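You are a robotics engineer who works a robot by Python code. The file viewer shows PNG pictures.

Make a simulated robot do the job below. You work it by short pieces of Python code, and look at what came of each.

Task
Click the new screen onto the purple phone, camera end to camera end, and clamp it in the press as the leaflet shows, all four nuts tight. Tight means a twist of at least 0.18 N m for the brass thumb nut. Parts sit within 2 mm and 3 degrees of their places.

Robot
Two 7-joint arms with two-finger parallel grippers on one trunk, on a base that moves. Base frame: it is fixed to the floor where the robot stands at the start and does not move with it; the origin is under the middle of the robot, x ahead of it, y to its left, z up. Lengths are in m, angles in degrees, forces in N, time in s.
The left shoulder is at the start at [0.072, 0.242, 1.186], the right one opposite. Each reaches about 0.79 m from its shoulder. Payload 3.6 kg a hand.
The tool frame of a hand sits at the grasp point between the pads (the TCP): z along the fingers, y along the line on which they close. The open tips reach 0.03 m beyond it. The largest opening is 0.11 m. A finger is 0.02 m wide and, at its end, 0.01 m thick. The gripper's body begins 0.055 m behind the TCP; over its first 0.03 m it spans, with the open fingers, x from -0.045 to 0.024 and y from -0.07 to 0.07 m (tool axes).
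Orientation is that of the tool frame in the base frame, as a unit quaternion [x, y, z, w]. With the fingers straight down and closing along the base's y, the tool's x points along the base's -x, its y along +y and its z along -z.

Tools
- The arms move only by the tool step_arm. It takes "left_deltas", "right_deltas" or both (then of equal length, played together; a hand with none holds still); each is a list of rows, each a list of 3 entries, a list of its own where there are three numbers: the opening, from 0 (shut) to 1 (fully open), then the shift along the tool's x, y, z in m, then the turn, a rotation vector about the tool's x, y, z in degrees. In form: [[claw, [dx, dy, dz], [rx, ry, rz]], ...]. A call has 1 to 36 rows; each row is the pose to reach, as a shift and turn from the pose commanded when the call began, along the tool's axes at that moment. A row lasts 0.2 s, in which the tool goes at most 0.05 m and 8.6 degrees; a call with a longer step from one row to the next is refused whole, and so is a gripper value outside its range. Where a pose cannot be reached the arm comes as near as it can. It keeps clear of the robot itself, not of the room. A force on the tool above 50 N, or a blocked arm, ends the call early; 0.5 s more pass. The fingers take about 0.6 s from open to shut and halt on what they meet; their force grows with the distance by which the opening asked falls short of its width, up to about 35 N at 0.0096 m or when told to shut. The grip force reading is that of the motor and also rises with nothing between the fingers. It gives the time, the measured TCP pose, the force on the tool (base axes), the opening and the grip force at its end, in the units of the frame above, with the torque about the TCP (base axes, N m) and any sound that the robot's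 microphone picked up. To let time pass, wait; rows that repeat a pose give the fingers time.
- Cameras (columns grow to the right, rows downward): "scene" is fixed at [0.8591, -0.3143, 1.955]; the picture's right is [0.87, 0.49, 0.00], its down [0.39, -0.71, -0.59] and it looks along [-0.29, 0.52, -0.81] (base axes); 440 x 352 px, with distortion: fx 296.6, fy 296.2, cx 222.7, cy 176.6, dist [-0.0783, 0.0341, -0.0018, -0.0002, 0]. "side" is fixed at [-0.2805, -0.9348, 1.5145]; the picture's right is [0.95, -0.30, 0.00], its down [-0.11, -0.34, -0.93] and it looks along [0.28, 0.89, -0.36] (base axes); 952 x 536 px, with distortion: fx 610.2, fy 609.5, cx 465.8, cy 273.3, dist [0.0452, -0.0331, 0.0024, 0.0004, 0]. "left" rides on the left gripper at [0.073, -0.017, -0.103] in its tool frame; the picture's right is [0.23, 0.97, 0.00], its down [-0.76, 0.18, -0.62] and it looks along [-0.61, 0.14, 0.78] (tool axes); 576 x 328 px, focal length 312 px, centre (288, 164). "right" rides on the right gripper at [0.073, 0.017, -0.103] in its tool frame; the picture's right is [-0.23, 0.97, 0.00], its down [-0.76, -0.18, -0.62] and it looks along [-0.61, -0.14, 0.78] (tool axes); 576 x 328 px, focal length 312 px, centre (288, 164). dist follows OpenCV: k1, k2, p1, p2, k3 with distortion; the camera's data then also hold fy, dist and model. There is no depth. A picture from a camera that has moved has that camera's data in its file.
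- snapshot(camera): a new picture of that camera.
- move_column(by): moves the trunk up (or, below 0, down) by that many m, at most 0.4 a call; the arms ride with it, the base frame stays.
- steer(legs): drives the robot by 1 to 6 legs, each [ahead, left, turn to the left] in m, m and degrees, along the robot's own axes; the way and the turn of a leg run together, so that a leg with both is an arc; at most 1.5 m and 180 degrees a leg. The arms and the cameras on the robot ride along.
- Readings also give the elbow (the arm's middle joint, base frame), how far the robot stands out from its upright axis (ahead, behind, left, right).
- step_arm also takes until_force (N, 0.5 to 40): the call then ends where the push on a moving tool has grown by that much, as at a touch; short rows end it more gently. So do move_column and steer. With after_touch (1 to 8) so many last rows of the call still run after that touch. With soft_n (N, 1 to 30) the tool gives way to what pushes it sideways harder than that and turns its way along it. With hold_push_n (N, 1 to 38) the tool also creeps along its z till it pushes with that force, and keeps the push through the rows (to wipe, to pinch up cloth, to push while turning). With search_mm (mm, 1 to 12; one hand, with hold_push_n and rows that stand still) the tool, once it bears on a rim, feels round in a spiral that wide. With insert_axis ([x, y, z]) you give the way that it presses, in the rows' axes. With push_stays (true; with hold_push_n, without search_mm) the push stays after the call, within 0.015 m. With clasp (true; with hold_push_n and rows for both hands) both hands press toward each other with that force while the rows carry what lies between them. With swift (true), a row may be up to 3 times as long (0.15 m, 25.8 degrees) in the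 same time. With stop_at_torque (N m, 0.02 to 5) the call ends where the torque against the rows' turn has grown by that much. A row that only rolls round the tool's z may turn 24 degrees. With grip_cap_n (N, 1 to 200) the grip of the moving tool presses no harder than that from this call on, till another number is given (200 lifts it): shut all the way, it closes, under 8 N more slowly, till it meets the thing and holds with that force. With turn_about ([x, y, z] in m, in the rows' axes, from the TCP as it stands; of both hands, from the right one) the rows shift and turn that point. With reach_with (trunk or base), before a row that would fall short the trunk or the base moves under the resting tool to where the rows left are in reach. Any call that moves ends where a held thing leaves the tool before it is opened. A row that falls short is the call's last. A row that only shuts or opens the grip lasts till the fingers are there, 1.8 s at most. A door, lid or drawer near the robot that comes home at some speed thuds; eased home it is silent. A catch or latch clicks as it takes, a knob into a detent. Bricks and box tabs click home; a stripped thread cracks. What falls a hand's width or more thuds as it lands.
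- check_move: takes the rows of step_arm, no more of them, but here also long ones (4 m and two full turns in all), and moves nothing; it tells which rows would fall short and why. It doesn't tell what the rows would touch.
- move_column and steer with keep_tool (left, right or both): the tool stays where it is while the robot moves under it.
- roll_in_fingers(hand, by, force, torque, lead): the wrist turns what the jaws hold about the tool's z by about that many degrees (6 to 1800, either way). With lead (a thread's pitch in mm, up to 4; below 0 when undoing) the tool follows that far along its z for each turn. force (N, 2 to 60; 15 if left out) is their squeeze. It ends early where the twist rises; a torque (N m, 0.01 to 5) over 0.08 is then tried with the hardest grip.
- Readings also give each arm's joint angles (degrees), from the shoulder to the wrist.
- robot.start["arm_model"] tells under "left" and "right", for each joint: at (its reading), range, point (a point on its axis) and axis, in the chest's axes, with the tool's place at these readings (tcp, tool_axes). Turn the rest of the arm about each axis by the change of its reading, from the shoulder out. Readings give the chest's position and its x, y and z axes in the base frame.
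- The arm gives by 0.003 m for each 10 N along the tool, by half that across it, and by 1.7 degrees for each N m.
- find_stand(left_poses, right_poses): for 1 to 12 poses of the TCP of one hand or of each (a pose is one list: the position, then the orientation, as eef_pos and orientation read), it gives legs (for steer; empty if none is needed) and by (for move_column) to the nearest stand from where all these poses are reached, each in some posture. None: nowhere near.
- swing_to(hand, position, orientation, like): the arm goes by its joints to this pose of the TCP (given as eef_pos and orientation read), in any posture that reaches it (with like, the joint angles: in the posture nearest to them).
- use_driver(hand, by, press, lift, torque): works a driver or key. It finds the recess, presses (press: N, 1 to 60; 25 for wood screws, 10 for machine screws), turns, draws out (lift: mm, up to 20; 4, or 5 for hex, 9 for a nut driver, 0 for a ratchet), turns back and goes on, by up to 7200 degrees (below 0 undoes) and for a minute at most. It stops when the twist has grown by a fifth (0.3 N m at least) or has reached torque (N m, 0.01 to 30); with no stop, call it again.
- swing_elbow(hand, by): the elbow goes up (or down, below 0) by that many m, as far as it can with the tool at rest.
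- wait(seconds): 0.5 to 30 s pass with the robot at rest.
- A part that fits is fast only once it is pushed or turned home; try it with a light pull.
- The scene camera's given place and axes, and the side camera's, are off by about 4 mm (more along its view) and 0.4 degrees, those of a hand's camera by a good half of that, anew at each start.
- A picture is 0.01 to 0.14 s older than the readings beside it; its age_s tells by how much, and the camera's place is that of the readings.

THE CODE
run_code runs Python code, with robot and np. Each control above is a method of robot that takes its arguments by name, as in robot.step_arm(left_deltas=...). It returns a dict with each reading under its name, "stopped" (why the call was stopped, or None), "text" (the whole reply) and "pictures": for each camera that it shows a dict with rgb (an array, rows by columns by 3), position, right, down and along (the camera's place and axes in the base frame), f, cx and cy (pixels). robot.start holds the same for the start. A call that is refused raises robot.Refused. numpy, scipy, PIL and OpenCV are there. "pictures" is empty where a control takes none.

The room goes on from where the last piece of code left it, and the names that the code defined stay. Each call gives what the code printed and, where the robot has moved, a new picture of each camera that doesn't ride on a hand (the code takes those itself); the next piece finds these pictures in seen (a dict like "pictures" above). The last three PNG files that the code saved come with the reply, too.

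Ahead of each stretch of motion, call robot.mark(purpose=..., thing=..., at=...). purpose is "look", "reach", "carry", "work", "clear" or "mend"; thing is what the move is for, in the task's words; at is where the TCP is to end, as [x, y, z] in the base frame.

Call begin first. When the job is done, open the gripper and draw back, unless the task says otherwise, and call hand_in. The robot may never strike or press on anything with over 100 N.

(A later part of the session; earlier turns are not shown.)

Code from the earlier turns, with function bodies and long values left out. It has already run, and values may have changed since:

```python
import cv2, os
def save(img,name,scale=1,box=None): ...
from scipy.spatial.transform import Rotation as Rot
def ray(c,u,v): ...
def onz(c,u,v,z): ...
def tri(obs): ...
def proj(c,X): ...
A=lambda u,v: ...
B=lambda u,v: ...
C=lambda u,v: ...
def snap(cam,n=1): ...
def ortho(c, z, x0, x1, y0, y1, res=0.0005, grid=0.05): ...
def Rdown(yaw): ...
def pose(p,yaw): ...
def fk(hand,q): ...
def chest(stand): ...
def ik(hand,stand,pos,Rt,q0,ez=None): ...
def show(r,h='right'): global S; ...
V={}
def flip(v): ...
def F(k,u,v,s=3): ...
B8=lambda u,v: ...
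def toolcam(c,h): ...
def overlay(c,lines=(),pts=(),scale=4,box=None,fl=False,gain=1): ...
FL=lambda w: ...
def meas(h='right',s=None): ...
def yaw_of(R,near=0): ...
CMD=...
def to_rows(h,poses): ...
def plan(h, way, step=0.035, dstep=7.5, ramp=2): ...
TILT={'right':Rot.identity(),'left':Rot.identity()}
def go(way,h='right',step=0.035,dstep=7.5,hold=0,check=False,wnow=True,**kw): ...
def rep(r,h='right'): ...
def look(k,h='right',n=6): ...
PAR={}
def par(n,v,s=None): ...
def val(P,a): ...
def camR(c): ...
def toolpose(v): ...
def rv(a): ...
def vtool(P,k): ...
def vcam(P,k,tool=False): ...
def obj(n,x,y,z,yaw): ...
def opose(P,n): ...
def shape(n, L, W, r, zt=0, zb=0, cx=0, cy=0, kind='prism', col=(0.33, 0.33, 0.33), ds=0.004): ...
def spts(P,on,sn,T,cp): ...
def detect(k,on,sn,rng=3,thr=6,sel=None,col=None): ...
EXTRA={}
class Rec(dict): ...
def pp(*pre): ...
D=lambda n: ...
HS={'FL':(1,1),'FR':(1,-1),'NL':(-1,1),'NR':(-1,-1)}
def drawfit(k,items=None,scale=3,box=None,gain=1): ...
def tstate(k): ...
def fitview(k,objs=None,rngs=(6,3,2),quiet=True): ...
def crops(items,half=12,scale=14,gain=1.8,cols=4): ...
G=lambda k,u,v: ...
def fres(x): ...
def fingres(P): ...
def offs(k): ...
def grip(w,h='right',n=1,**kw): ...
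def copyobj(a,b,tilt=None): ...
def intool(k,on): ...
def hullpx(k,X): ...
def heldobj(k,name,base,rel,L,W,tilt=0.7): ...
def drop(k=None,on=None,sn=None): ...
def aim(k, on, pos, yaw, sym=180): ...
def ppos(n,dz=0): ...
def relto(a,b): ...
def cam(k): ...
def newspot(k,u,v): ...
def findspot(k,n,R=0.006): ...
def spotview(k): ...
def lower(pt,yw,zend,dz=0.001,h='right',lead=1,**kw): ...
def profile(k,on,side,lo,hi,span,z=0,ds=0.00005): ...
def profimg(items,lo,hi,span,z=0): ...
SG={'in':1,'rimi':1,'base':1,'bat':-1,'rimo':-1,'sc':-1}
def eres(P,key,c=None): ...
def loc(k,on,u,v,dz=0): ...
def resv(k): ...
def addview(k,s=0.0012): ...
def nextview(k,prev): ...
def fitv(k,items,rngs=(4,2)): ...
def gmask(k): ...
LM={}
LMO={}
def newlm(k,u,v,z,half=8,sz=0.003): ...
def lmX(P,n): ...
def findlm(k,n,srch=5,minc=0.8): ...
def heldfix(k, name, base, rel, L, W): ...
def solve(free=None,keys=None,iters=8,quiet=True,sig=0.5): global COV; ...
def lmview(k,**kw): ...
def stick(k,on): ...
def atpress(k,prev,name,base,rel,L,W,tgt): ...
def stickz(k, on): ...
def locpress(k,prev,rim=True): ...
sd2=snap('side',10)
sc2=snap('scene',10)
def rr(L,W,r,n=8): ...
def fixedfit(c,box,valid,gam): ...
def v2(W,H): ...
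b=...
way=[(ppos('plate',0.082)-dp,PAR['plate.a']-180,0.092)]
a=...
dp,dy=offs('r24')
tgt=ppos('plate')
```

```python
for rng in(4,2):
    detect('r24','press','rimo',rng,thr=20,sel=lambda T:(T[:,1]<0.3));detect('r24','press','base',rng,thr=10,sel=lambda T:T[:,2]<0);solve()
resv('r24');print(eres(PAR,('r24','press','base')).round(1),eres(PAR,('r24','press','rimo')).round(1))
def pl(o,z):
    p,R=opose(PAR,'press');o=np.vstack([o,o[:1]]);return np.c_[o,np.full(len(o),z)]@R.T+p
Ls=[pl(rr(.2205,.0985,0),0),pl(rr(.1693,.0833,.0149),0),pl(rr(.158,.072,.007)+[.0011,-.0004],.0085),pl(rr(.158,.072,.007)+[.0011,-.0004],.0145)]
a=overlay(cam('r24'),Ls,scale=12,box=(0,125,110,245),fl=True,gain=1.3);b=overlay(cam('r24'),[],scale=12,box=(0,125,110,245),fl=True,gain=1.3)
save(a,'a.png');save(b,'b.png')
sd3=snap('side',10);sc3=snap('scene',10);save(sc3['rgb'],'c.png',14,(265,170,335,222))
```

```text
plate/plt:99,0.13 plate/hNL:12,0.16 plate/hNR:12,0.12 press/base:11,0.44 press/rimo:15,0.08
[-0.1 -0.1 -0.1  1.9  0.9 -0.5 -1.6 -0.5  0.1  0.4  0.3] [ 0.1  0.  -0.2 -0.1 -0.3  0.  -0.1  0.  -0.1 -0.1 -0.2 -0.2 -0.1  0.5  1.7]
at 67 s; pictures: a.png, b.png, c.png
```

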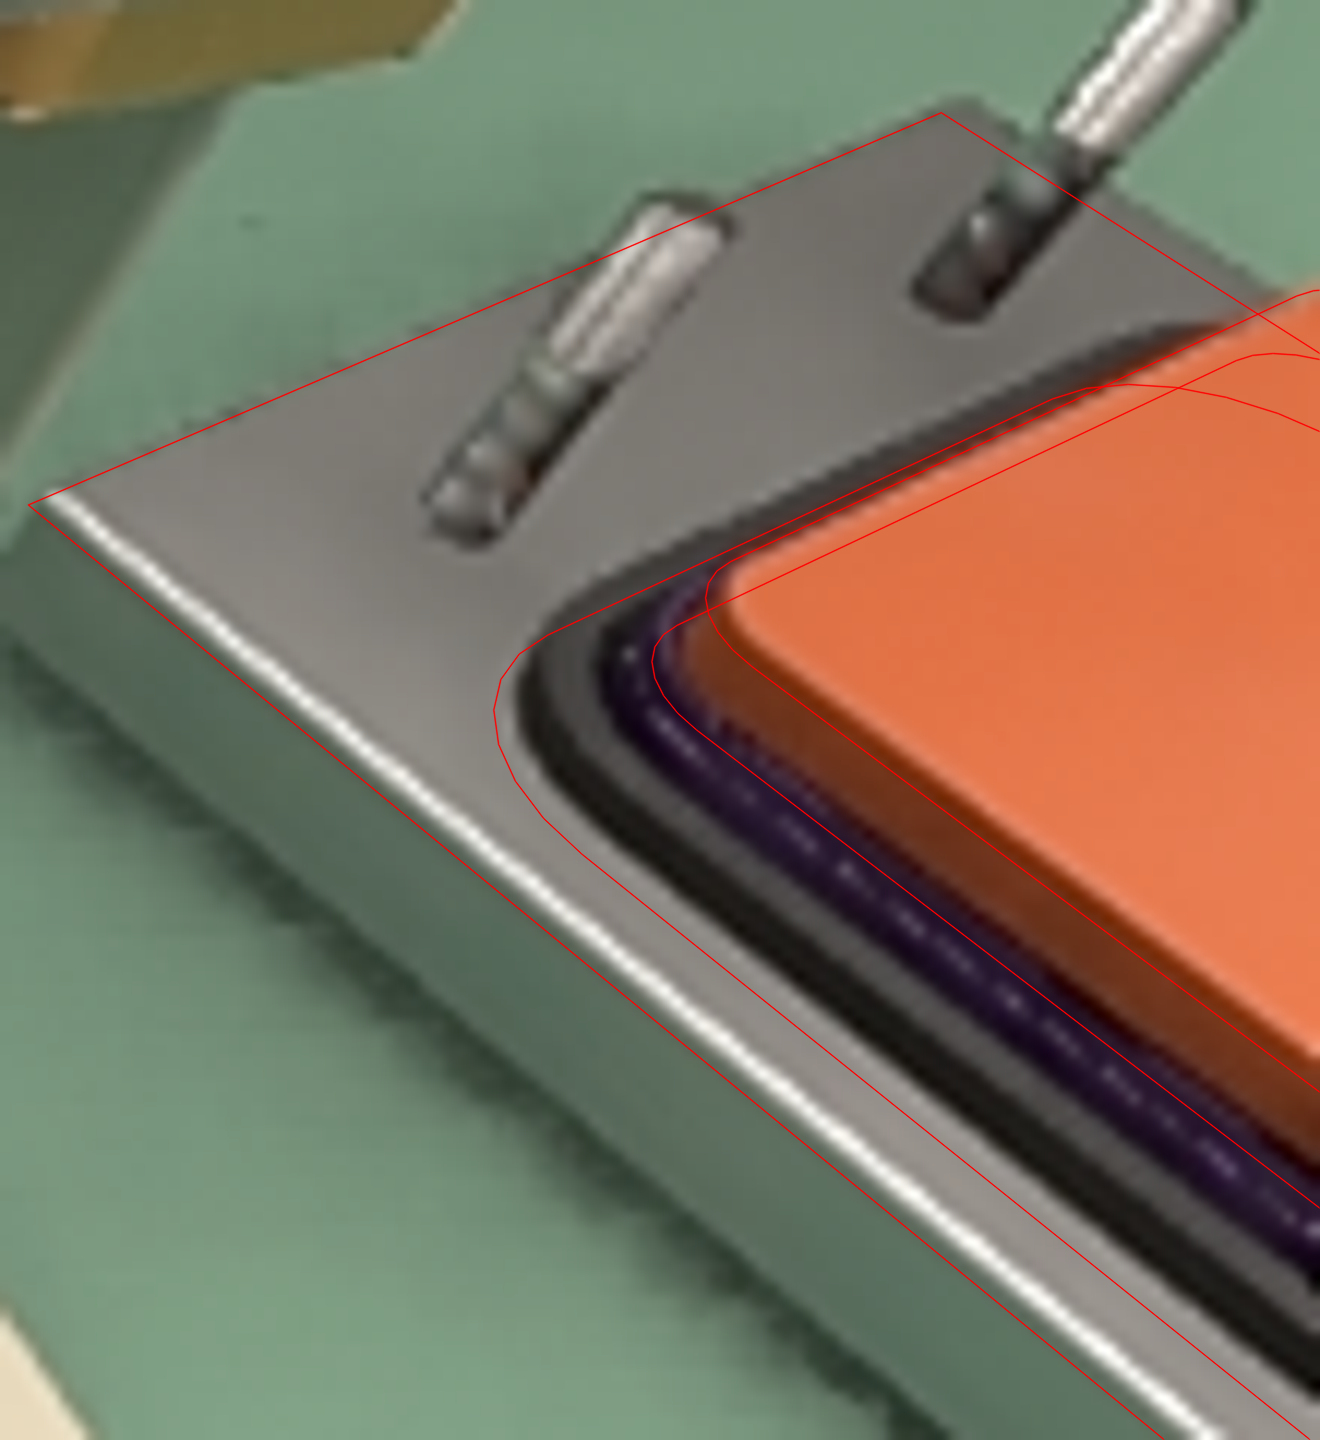

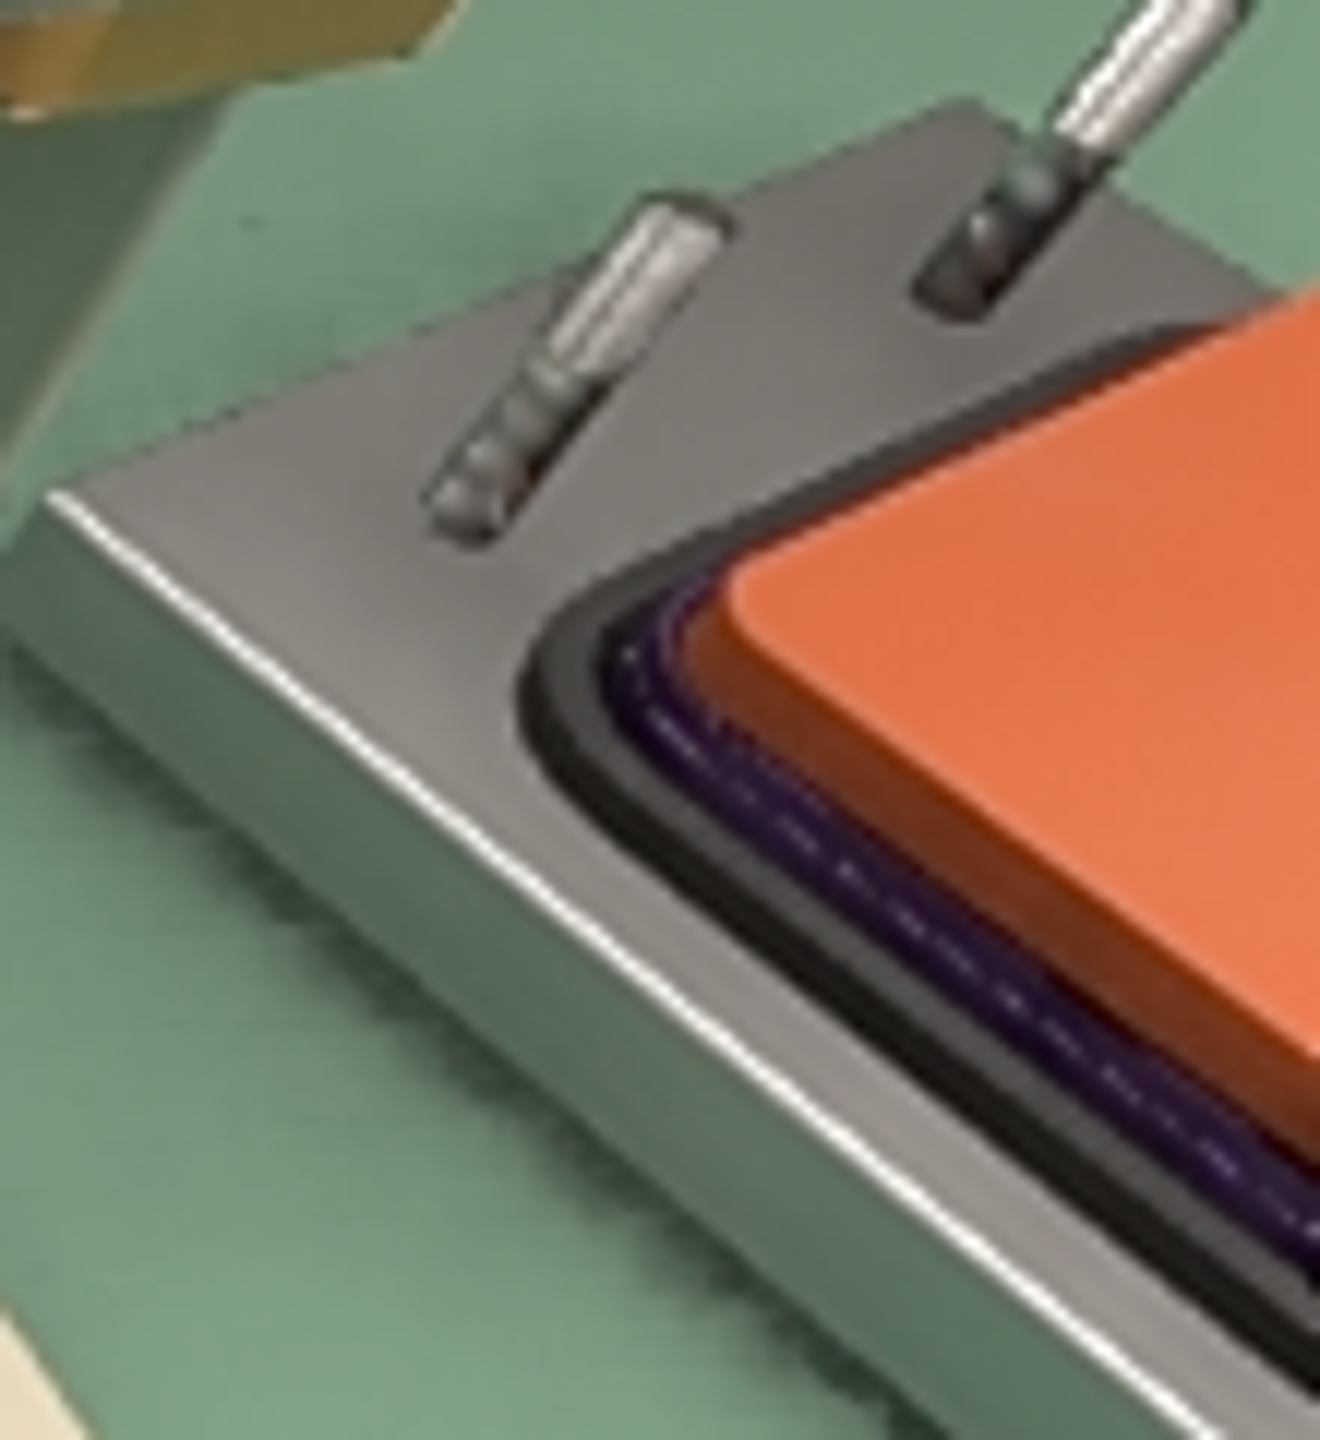

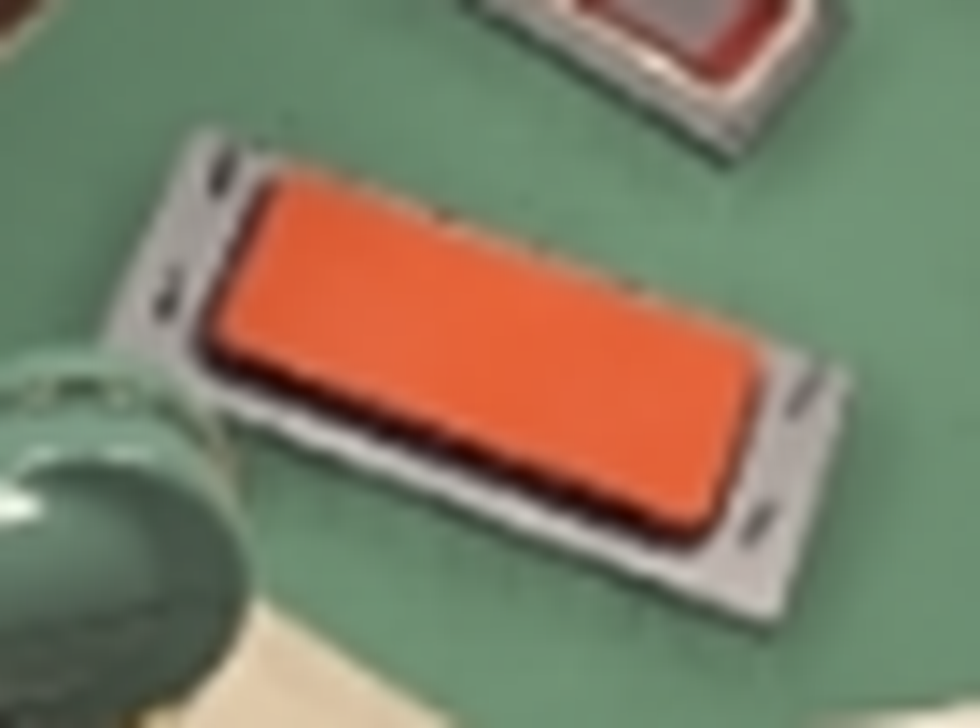

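```python
par('d.plc',0.0003,0.0005)
shape('plt',lambda P:P['d.plL']-2*P['d.plc'],lambda P:P['d.plW']-2*P['d.plc'],0,col=(-.5,0,1));SG['plt']=1;SG['pl']=1
drop('r24','press');drop('r24','plate','plt');drop('r25','plate25');PAR['r24.z']=0.0005;solve()
for k,on in(('r24','plate'),('r25','plate25'),('r10','plate'),('r11','plate'),('r12','plate'),('r19','plate')): par('b.%s.%s'%(k,on),0,0.5)
def nostud(k):
    p,R=opose(PAR,'press');return [hullpx(k,np.array([(a*.095+i*.0045,b*.026+j*.0045,z) for i in(1,-1) for j in(1,-1) for z in(0,.031)])@R.T+p) for a,b in HS.values() if ((R@[a*.095,b*.026,0]+p-cam(k)['position'])@cam(k)['along'])>0.05]
for rng in(4,3,2):
    p,R=opose(PAR,'padN');V['r24']['occ']=nostud('r24')
    detect('r24','press','rimo',rng,thr=20,sel=lambda T:(T[:,1]<0.3));detect('r24','press','base',rng,thr=10);detect('r24','plate','plt',rng,thr=12);detect('r25','plate25','plt',rng,thr=12)
    detect('r25','press','base',rng,thr=10,sel=lambda T:(T[:,3]<0))
    solve()
print(lmview('r25',minc=0.75));solve()
resv('r24');resv('r25');pp('right','r0.','r10.','r19.','r24.','r25.','plate.','press.','pad.','screen.','phone.','d.pl','d.h','d.pd','d.ba');print({n:round(v,2) for n,v in PAR.items() if n.startswith('b.') and 'plate' in n})
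for k in('r24','r25','r19','r10'): print(k,[n for n in LM if (k,n) in LMO],(EXTRA['lm'+k](PAR)*0.2).round(1))
print({n:round(PAR[n+'.z']*1000,1) for n in LM})
relB=intool('r25','plate25')
Ls=[pl(rr(.2205,.0985,0),0),pl(rr(.1693,.0833,.0149),0),pl(rr(.158,.072,.007)+[.0011,-.0004],.0085),pl(rr(.158,.072,.007)+[.0011,-.0004],.0145)]
save(overlay(cam('r24'),Ls,scale=12,box=(0,125,110,245),fl=True,gain=1.3),'a.png')
def v3(W,H):
    m=np.ones((H,W),np.uint8);cv2.fillPoly(m,[(np.array([(0,320),(150,330),(260,420),(290,728),(0,728)])/14).astype(np.int32)],0);return m>0
for gam in(1,2.2):
    a=fixedfit(sd3,(640,255,740,295),lambda W,H:np.ones((H,W),bool),gam);b=fixedfit(sc3,(265,170,335,222),v3,gam)
save(a,'b.png',7);save(b,'c.png',10)
```

```text
{'lm5': 0.85, 'lm22': 0.95, 'lm23': 0.98, 'lm26': 0.8, 'lm29': 1.0, 'lm30': 0.97, 'lm31': 0.83}
plate/hNL:12,0.12 plate/hNR:12,0.13 press/rimo:32,0.79 press/base:25,0.13 plate/plt:99,0.13
plate25/plt:38,0.08 press/base:7,0.04
right mx=-2.91(0.33) mrx=-0.07(0.03) my=-1.20(0.16) mry=0.01(0.05) mz=1.31(0.86) mrz=0.02(0.06) f=2.00(1.43) k1=-1.02(0.69)
r0. x=-0.78(0.48) rx=0.04(0.04) y=-0.18(0.45) ry=0.02(0.05) z=-0.18(0.31) rz=-0.03(0.03)
r10. x=0.19(0.36) rx=0.01(0.05) y=0.16(0.31) ry=0.04(0.06) z=1.25(0.19) rz=0.02(0.04)
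r19. x=0.76(0.46) rx=0.05(0.06) y=0.54(0.42) ry=0.02(0.06) z=0.10(0.28) rz=0.05(0.05)
r24. x=0.45(0.29) rx=-0.01(0.05) y=1.07(0.24) ry=0.02(0.06) z=1.10(0.21) rz=0.02(0.03)
r25. x=-0.31(0.28) rx=-0.06(0.05) y=1.01(0.28) ry=0.06(0.06) z=0.86(0.21) rz=-0.09(0.05)
plate. x=768.70(0.24) y=201.36(0.21) z=871.53(0.85) a=-10.49(0.07)
press. x=827.71(0.21) y=448.94(0.18) z=864.33(0.85) a=3.01(0.06)
pad. x=758.36(0.41) y=5.61(0.38) z=872.15(0.88) a=-10.49(0.09)
screen. x=787.46(0.33) y=98.61(0.29) z=868.44(0.85) a=-9.43(0.08)
phone. x=809.80(0.20) y=293.69(0.16) z=871.20(0.86) a=-9.91(0.07)
d.pl L=215.27(0.28) W=77.70(0.19) T=4.99(0.25) c=0.35(0.13)
d.h L=95.07(0.12) W=25.94(0.06) D=7.19(0.07)
d.pd L=156.95(0.36) W=71.49(0.16) r=6.75(0.40) T=5.32(0.27)
d.ba L=219.79(0.30) W=97.63(0.12)
{'b.r0.plate': np.float64(-0.17), 'b.r1.plate': np.float64(-0.32), 'b.r2.plate': np.float64(-0.07), 'b.r3.plate': np.float64(0.1), 'b.r4.plate': np.float64(0.16), 'b.r5.plate': np.float64(0.14), 'b.r6.plate': np.float64(0.1), 'b.r10.plate': np.float64(-0.23), 'b.r11.plate': np.float64(-0.24), 'b.r12.plate': np.float64(-0.16), 'b.r19.plate': np.float64(-0.3), 'b.r20.plate': np.float64(0.06), 'b.r24.plate': np.float64(-0.17), 'b.r25.plate25': np.float64(0.01)}
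r24 ['lm5', 'lm6', 'lm21', 'lm23', 'lm24', 'lm25', 'lm26', 'lm27', 'lm28', 'lm29', 'lm30', 'lm31'] [-0.1  0.  -0.2  0.3 -0.  -0.1  0.  -0.  -0.  -0.  -0.   0.   0.1  0.   0.   0.   0.   0.   0.  -0.   0.  -0.   0.   0. ]
r25 ['lm5', 'lm22', 'lm23', 'lm26', 'lm29', 'lm30', 'lm31'] [ 0.1 -0.1  0.   0.1 -0.   0.  -0.  -0.  -0.   0.1 -0.   0.  -0.  -0. ]
r19 ['lm17', 'lm18', 'lm19', 'lm20', 'lm21', 'lm22', 'lm24', 'lm29'] [-0.   0.  -0.   0.  -0.   0.  -0.   0.   0.   0.1  0.  -0.   0.   0.1  0.  -0. ]
r10 ['lm6', 'lm22', 'lm29'] [ 0.2  0.1 -0.1 -0.1 -0.  -0.1]
{'lm0': np.float64(850.8), 'lm1': np.float64(850.8), 'lm2': np.float64(850.7), 'lm3': np.float64(850.5), 'lm4': np.float64(850.8), 'lm5': np.float64(856.9), 'lm6': np.float64(865.8), 'lm7': np.float64(858.5), 'lm8': np.float64(856.9), 'lm9': np.float64(862.9), 'lm10': np.float64(863.8), 'lm11': np.float64(863.0), 'lm12': np.float64(863.8), 'lm13': np.float64(862.9), 'lm14': np.float64(864.1), 'lm15': np.float64(862.3), 'lm16': np.float64(861.5), 'lm17': np.float64(863.9), 'lm18': np.float64(854.0), 'lm19': np.float64(854.0), 'lm20': np.float64(853.9), 'lm21': np.float64(857.6), 'lm22': np.float64(857.5), 'lm23': np.float64(857.2), 'lm24': np.float64(857.8), 'lm25': np.float64(854.5), 'lm26': np.float64(855.6), 'lm27': np.float64(854.4), 'lm28': np.float64(854.4), 'lm29': np.float64(857.5), 'lm30': np.float64(866.3), 'lm31': np.float64(857.4)}
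plate25 in tool [ 0.8  -0.02 22.45] [ 0.17 -0.31 -0.22]
[ 1.59 -3.93 -2.84  0.95] 0.061
[-2.99 -1.83  0.89  0.82] 0.0318
[ 1.18 -3.86 -1.69  1.14] 0.0366
[-2.94 -1.87  0.9   0.79] 0.0325
at 67 s; pictures: a.png, b.png, c.png
```

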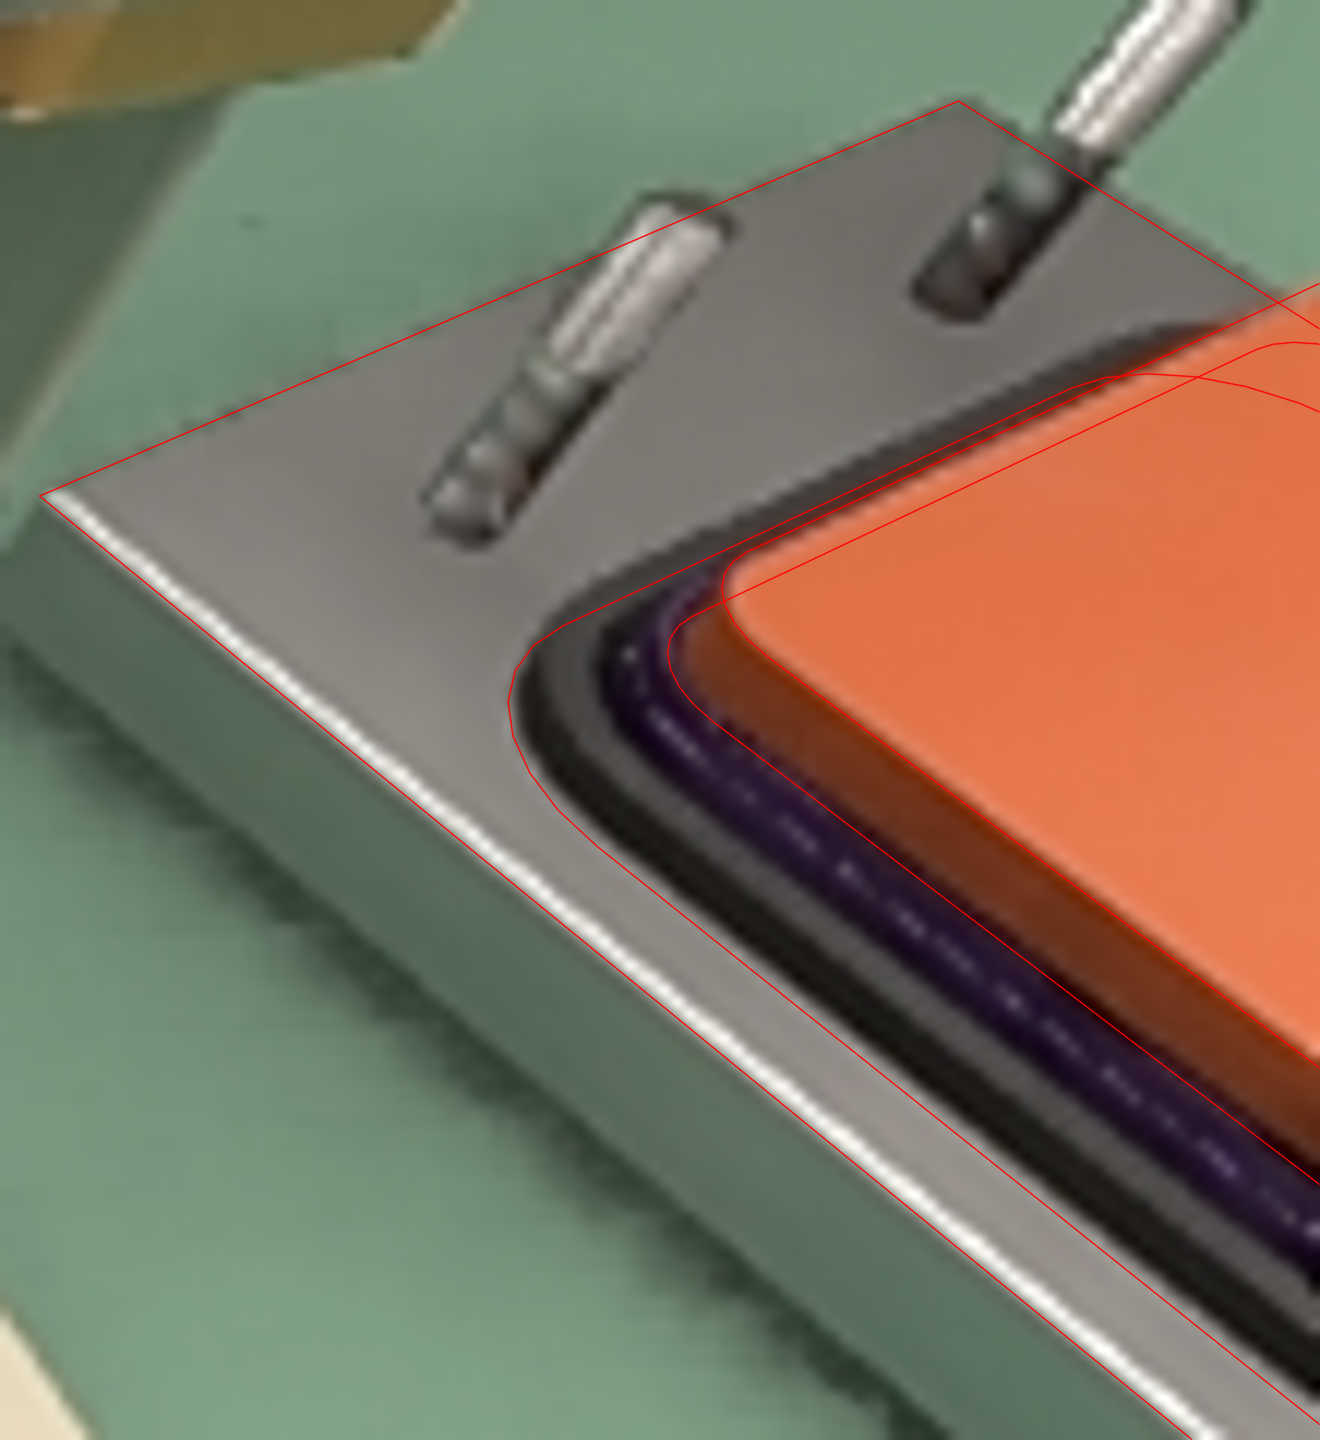

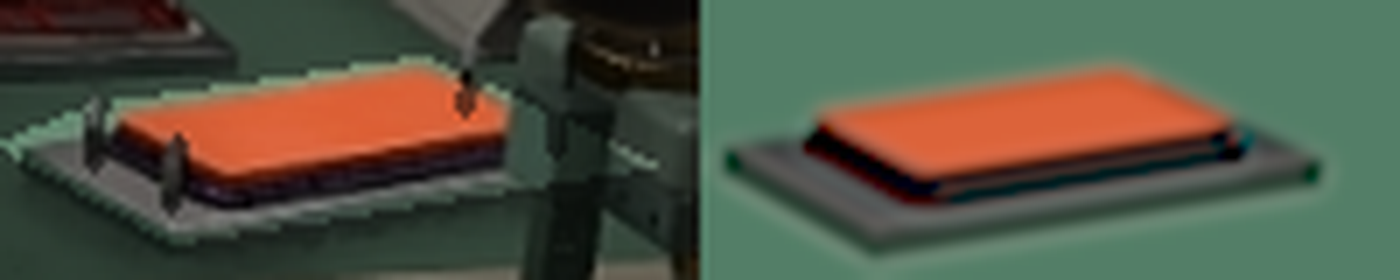

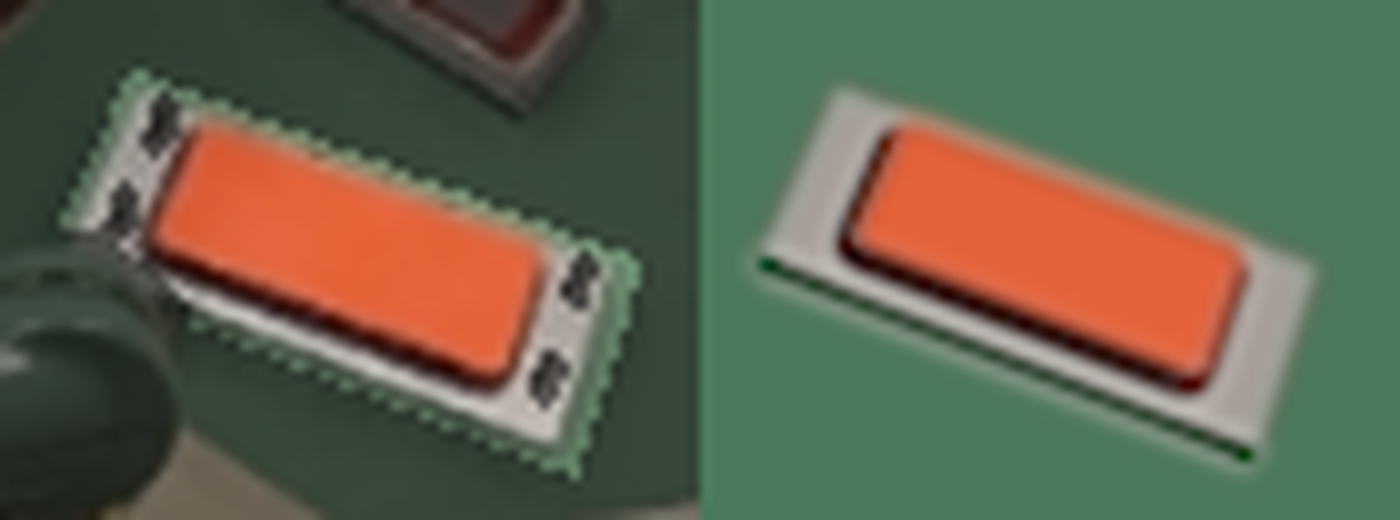

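```python
def Z(k,box,s,u,v): return (cam(k),box[2]-u/s-.5,box[3]-v/s-.5)
def inpress(X):
    p,R=opose(PAR,'press');return (R.T@(X-p)*1000).round(2)
b24=(0,125,110,245);b23=(150,0,400,220)
for n,o in dict(NR=[Z('r24',b24,12,685,218),Z('r23',b23,6,339,137),(cam('r2'),)+F('r2',724,915)[1:],(cam('r0'),)+F('r0',369,768)[1:]],
   NL=[Z('r23',b23,6,746,62),(cam('r24'),)+F('r24',1698,247)[1:],(cam('r0'),)+F('r0',236,800)[1:]],
   FL=[(cam('r2'),)+F('r2',425,424)[1:],(cam('r1'),)+F('r1',716,611)[1:]],FR=[(cam('r0'),)+F('r0',383,444)[1:],(cam('r1'),)+F('r1',822,586)[1:]]).items():
    X,e=tri(o);print(n,inpress(X),np.round(np.array(e)*1000,2))
def circ(x,y,z,r):
    t=np.linspace(0,2*np.pi,25)[:-1];return pl(np.c_[x+r*np.cos(t),y+r*np.sin(t)],z)
Ls=[circ(a*.095,b*.026,z,.0025) for a,b in HS.values() for z in(0,.028)]
save(overlay(cam('r23'),Ls[4:],scale=14,box=(260,160,360,220),fl=True),'a.png');save(overlay(cam('r2'),Ls[:4],scale=14,box=(355,150,455,210),fl=True),'b.png')
```

```text
NR [-94.92 -25.99  28.12] [0.29 0.1  0.34 0.57]
NL [-94.97  25.86  28.61] [0.08 0.1  0.05]
FL [95.38 25.99 28.  ] [0.04 0.04]
FR [ 95.8  -25.98  26.72] [0.05 0.05]
at 67 s; pictures: a.png, b.png
```

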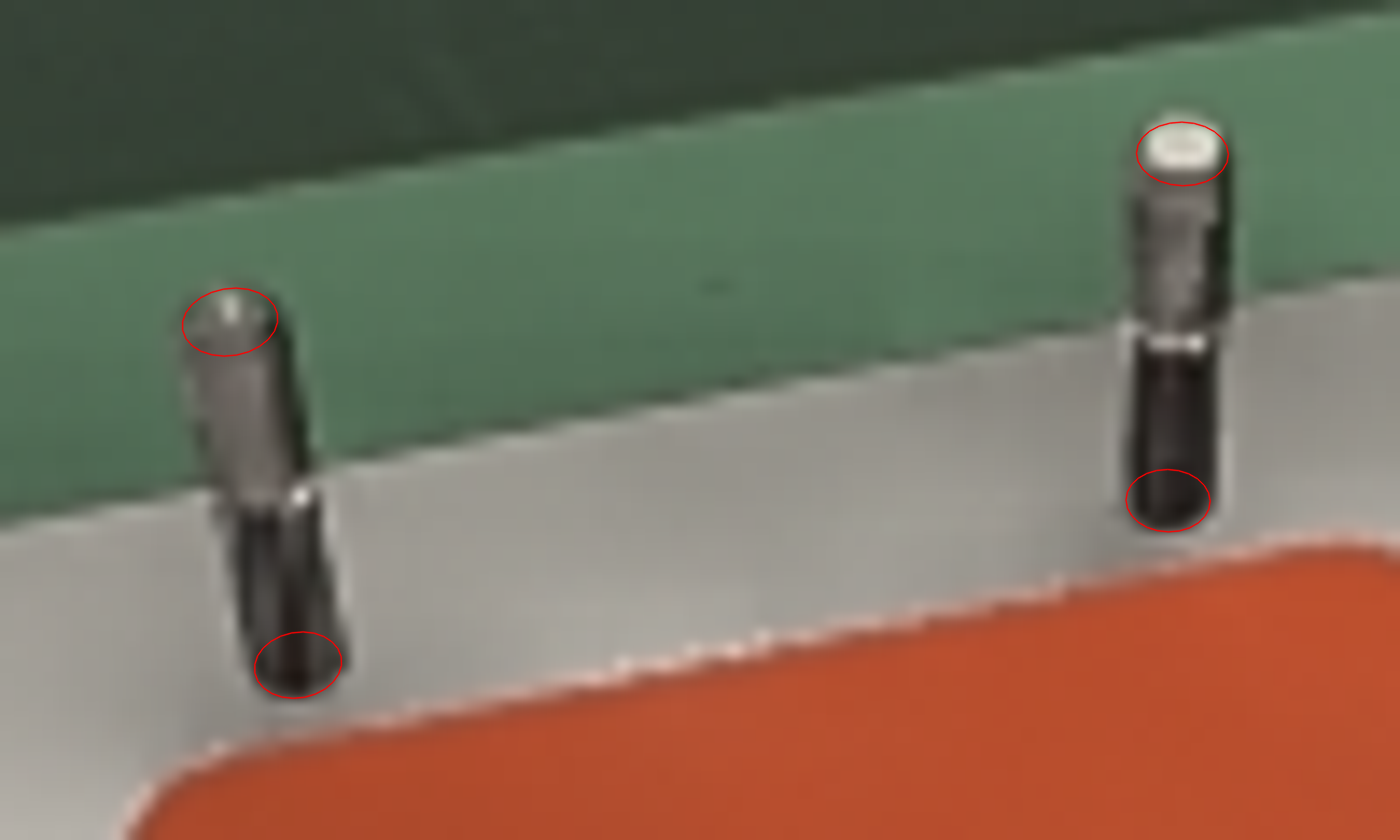

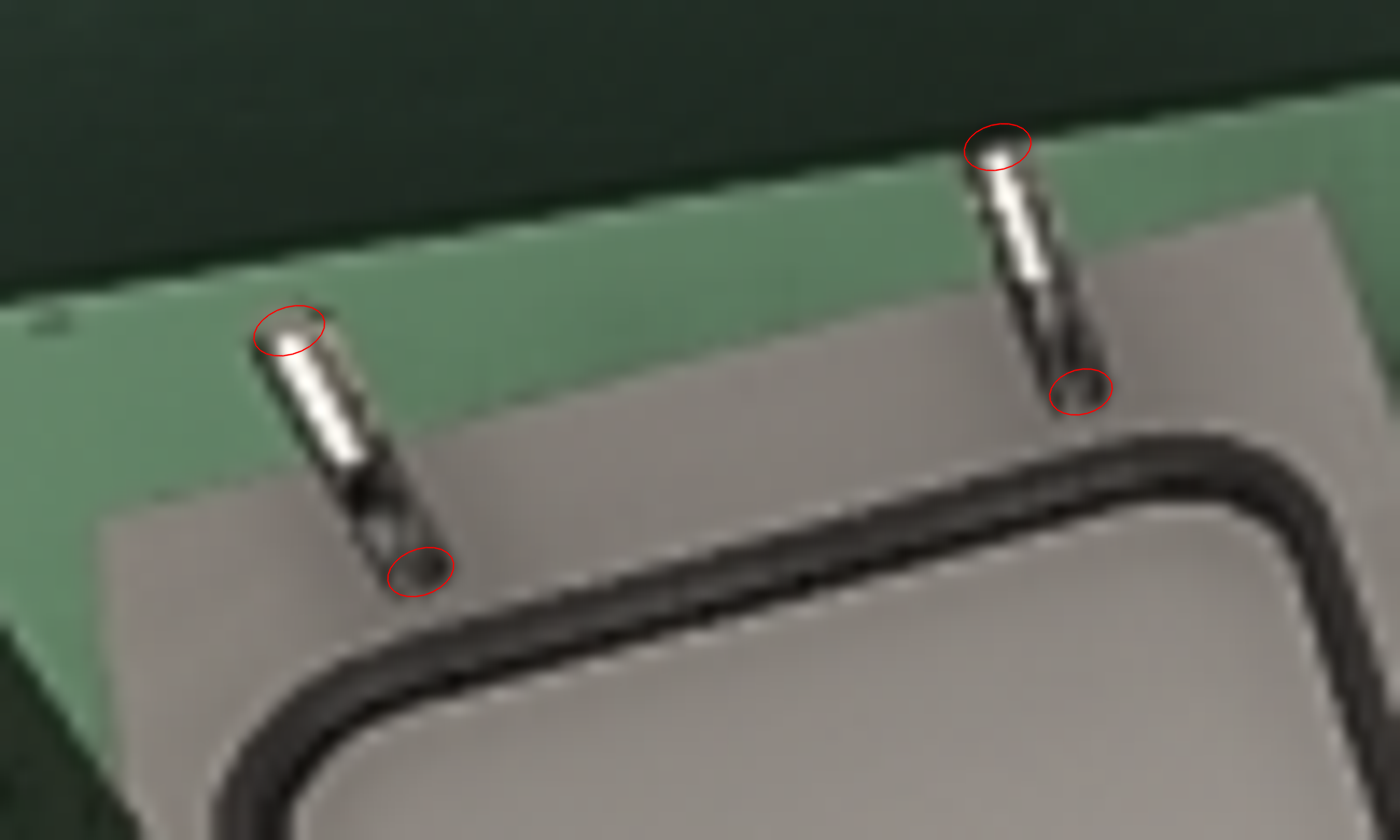

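```python
drop('r24','press','rimo')
for n in(5,8,18,19,20,21,22,23,24,25,26,27,28,29,31): PAR['lm%d.z'%n]=0.8573
EXTRA['matz']=lambda P:np.array([(P['lm%d.z'%n]-P['lm29.z'])/0.0002 for n in(5,8,18,19,20,21,22,23,24,25,26,27,28,31)])
solve()
for k in('r24','r25','r19','r20','r10'): print(k,lmview(k))
solve();relB=intool('r25','plate25');intool('r20','pad20')
TILT['right']=Rot.from_rotvec([-0.1,-0.28,0],degrees=True)
dp=(offs('r21')[0]+offs('r13')[0])/2
yw=PAR['press.a']-180-0.08
pt=ppos('press',0.0375)-Rdown(yw).apply(relB[0])-dp;print(pt,yw)
p0=CMD['right']['p'];y0=CMD['right']['yaw']
robot.mark(purpose='carry',thing='blue press plate',at=[0.827,0.449,0.907])
r=go([(p0+[0,0,0.02],y0,0),((0.778,0.24,0.948),y0+2,0),(pt+[-0.003,-0.03,0.024],yw,0),(pt+[0,0,0.011],yw,0),(pt,yw,0)],step=0.026,hold=1)
atpress('r26','r21','plate26','plate',relB,.216,.078,'press')
def refitheld(k,on,sn,thr):
    occ=V[k].pop('occ',[]);par('b.%s.%s'%(k,on),0,0.5)
    for rng in(3,2):
        detect(k,on,sn,rng,thr=thr);solve(free=lambda n:n in(on+'.y',on+'.a','b.%s.%s'%(k,on)),keys=[(k,on,sn)])
    resv(k);V[k]['occ']=occ;drop(k,on);print('bias',PAR['b.%s.%s'%(k,on)]);relto(on,'press');return intool(k,on)
refitheld('r26','plate26','plt',12)
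save(drawfit('r26',[('plate26','plt'),('press','base')],gain=1.2),'a.png')
sd4=snap('side',8);save(sd4['rgb'],'b.png',12,(640,250,740,295))
```

```text
r24 {'lm5': 0.89, 'lm6': 0.85, 'lm21': 0.95, 'lm23': 1.0, 'lm24': 1.0, 'lm25': 1.0, 'lm26': 1.0, 'lm27': 1.0, 'lm28': 1.0, 'lm29': 1.0, 'lm30': 1.0, 'lm31': 1.0}
r25 {'lm5': 0.85, 'lm22': 0.95, 'lm23': 0.98, 'lm29': 1.0, 'lm30': 0.98, 'lm31': 0.83}
r19 {'lm17': 1.0, 'lm18': 1.0, 'lm19': 1.0, 'lm20': 1.0, 'lm21': 1.0, 'lm22': 1.0, 'lm24': 0.91, 'lm29': 0.96}
r20 {}
r10 {'lm6': 0.87, 'lm22': 0.96, 'lm29': 0.97}
plate25 in tool [ 0.77 -0.03 22.63] [ 0.15 -0.33 -0.21]
pad20 in tool [ 0.37  0.03 25.52] [0.   0.05 0.09]
[0.8286 0.4497 0.9243] -177.08036743696886
t 70.6 stopped None pos [0.8247, 0.4476, 0.923] q [1.0, 0.025, 0.002, 0.002] F [0.0, -0.2, -2.0] T [0.01, 0.01, 0.01] w 0.0775 gf 27.3
  j [91.2, 22.9, -93.0, 95.5, -129.6, 102.4, 38.5] elbow [0.7142, 0.1842, 1.1425] base [0.3412, 0.5202, 0.1] chest [0.3981, 0.5203, 1.1865]
   right joints allow a turn about the tool's z of [150.0, -220.0]
  meas-cmd mm [-3.9 -2.1 -1.3] deg [-0.12  0.05 -0.06]

lm 14 0.06
r26 tool [826.7 448.1 924. ] yaw -177.20 tilt [-0.18 -0.35 -0.  ] | minus cmd [-2.  -1.7 -0.3] [-0.08 -0.07 -0.13]
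plate26 rel press [-0.17 -0.86 37.14] yaw 0.00 normal deg [-0.01  0.05]
plate26/plt:38,0.08
bias -0.07517856829346398
plate26 rel press [-0.16 -0.75 37.14] yaw -0.06 normal deg [-0.01  0.05]
plate26 in tool [ 0.78 -0.13 22.63] [ 0.15 -0.33 -0.15]
at 71 s; pictures: scene, side, a.png, b.png
```

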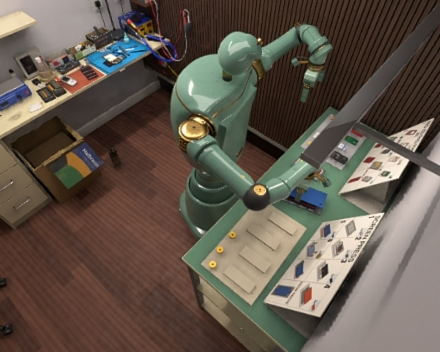

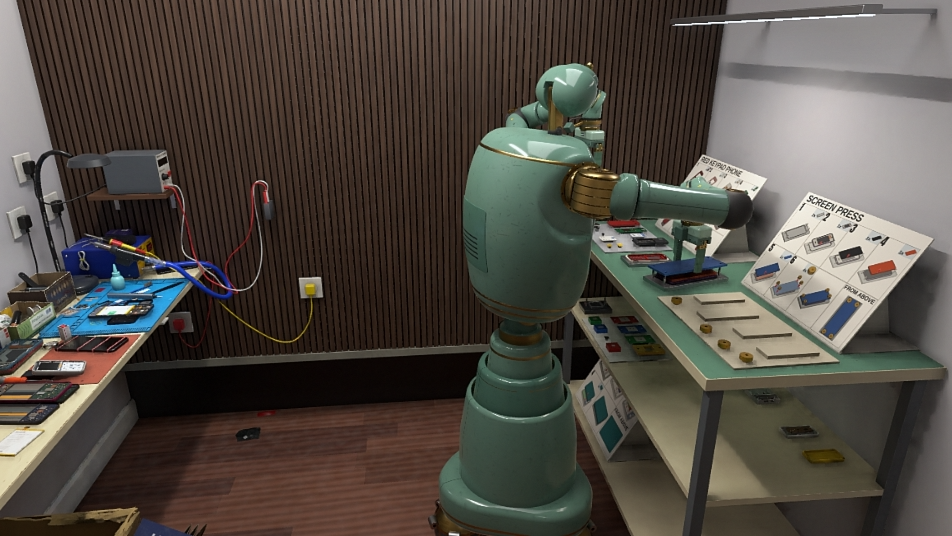

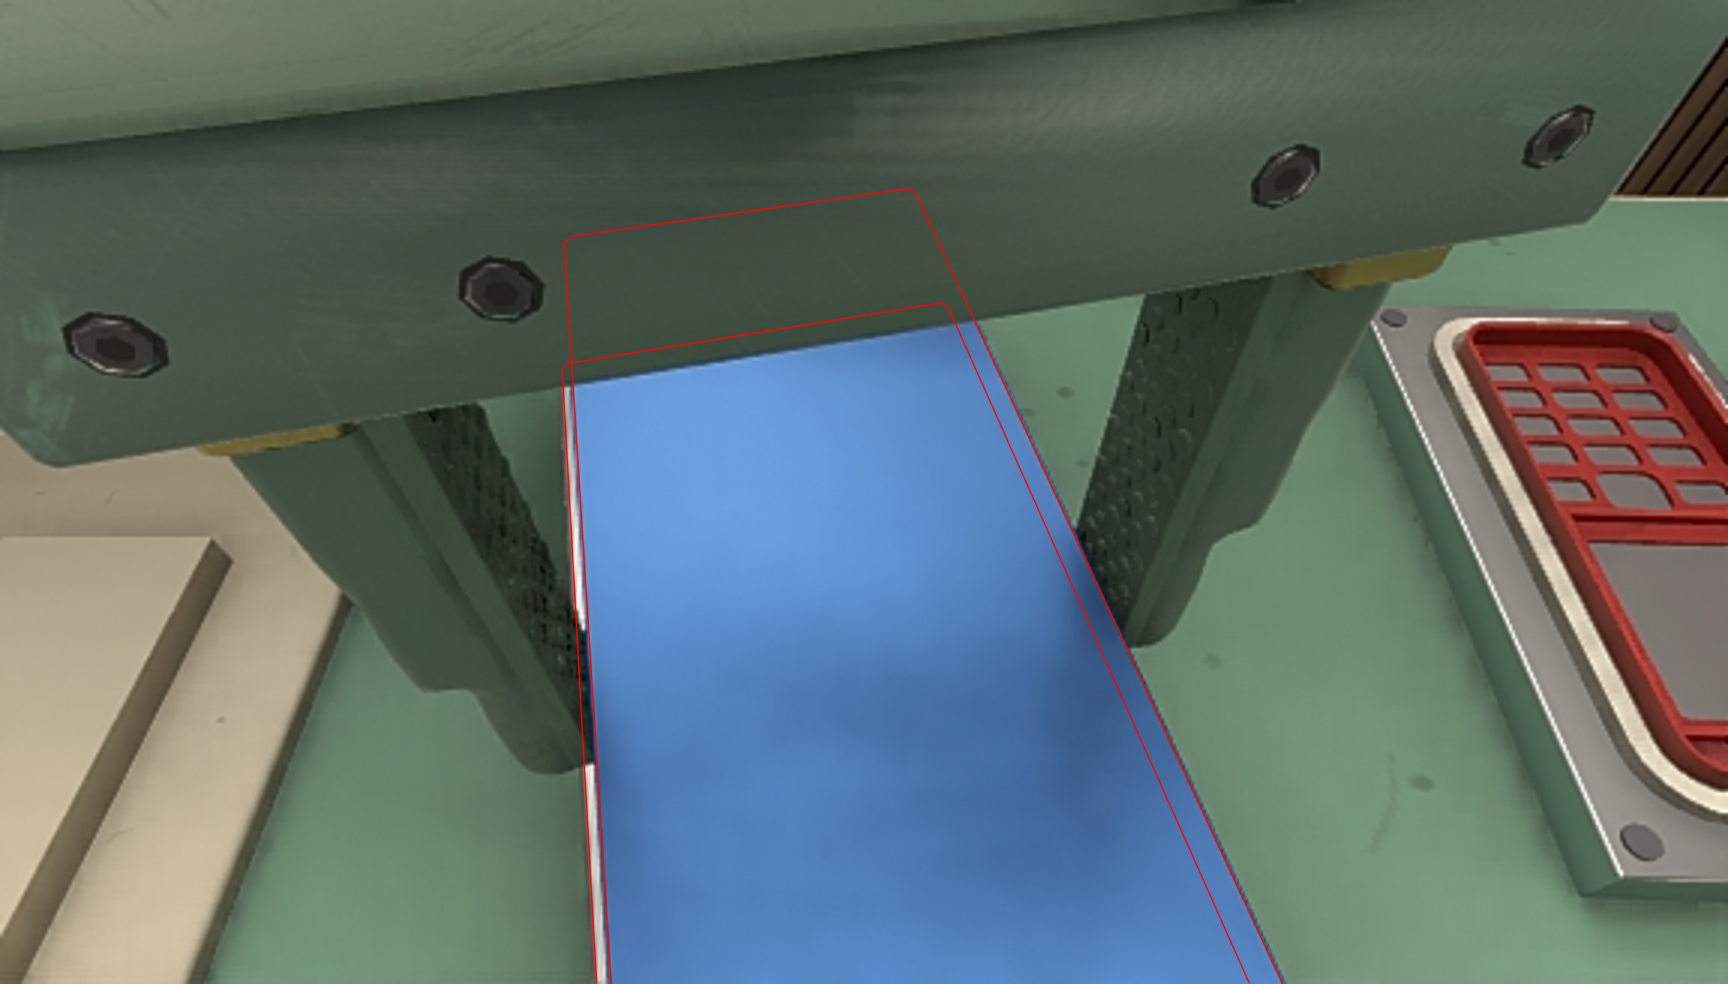

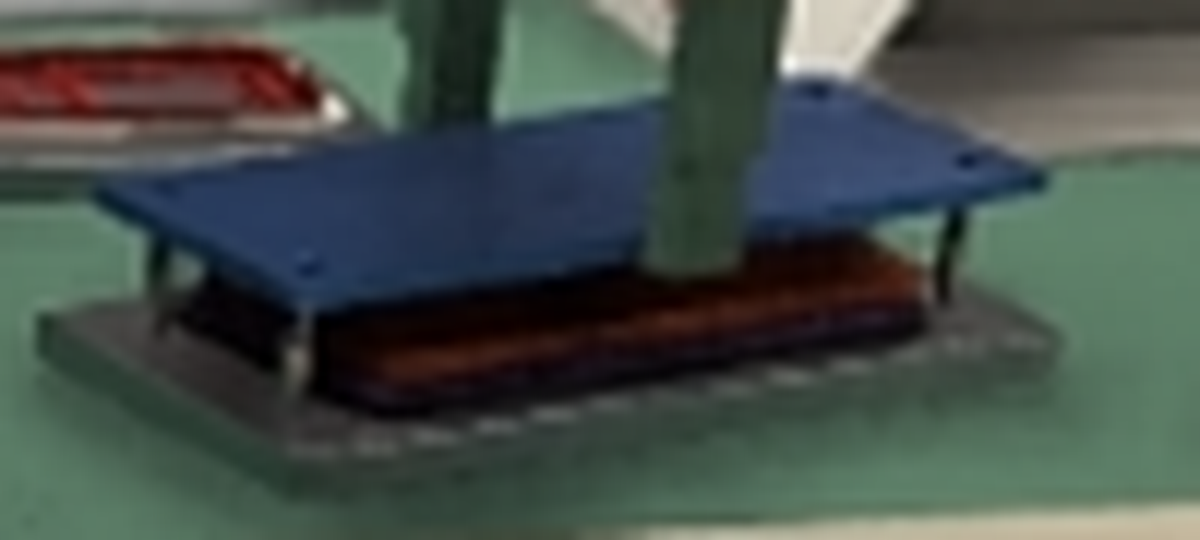

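```python
c=CMD['right'];pt=c['p']+[0.0,0.0004,-0.0166];yw=c['yaw']+0.03
r=lower(pt,yw,pt[2]-0.0025,dz=0.001,lead=1,until_force=3.5)
relB2=intool('r26','plate26')
atpress('r27','r26','plate27','plate',relB2,.216,.078,'press');refitheld('r27','plate27','plt',12)
sd4=snap('side',8);save(sd4['rgb'],'b.png',12,(640,250,740,295))
```

```text
t 75.4 stopped stopped in row 20 (right hand): the force on the tool changed by as much as was asked; the commanded pose now lies on the row's line, as far along as the tool got pos [0.825, 0.4499, 0.9067] q [1.0, 0.024, 0.002, 0.0] F [0.6, 0.4, -1.3] T [0.01, 0.01, 0.0] w 0.0775 gf 27.0
  j [89.4, 22.5, -93.6, 94.5, -130.6, 100.7, 39.0] elbow [0.7114, 0.1868, 1.1328] base [0.3412, 0.5203, 0.1] chest [0.3981, 0.5205, 1.1865]
   right joints allow a turn about the tool's z of [150.0, -220.0]
   stopped in row 20 (right hand) the force on the tool changed by as much as was asked; the commanded pose now lies on the row's line, as far along as the tool got
  meas-cmd mm [-3.6 -0.2  1.5] deg [ 0.11  0.05 -0.2 ]
plate26 in tool [ 0.78 -0.13 22.63] [ 0.15 -0.33 -0.15]
press/base:13,0.06
lm 15 0.05
r27 tool [826.8 449.  906.8] yaw -177.21 tilt [-0.11 -0.39 -0.  ] | minus cmd [-1.9 -1.1  1.5] [-0.01 -0.11 -0.16]
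plate27 rel press [ 0.02  0.19 19.87] yaw -0.06 normal deg [-0.05 -0.02]
press/base:13,0.06 plate27/plt:37,0.10
bias 1.176626505859191
plate27 rel press [ 0.05  0.77 19.87] yaw -0.00 normal deg [-0.05 -0.02]
plate27 in tool [ 0.8  -0.71 22.63] [ 0.15 -0.33 -0.21]
at 75 s; pictures: scene, side, b.png
```

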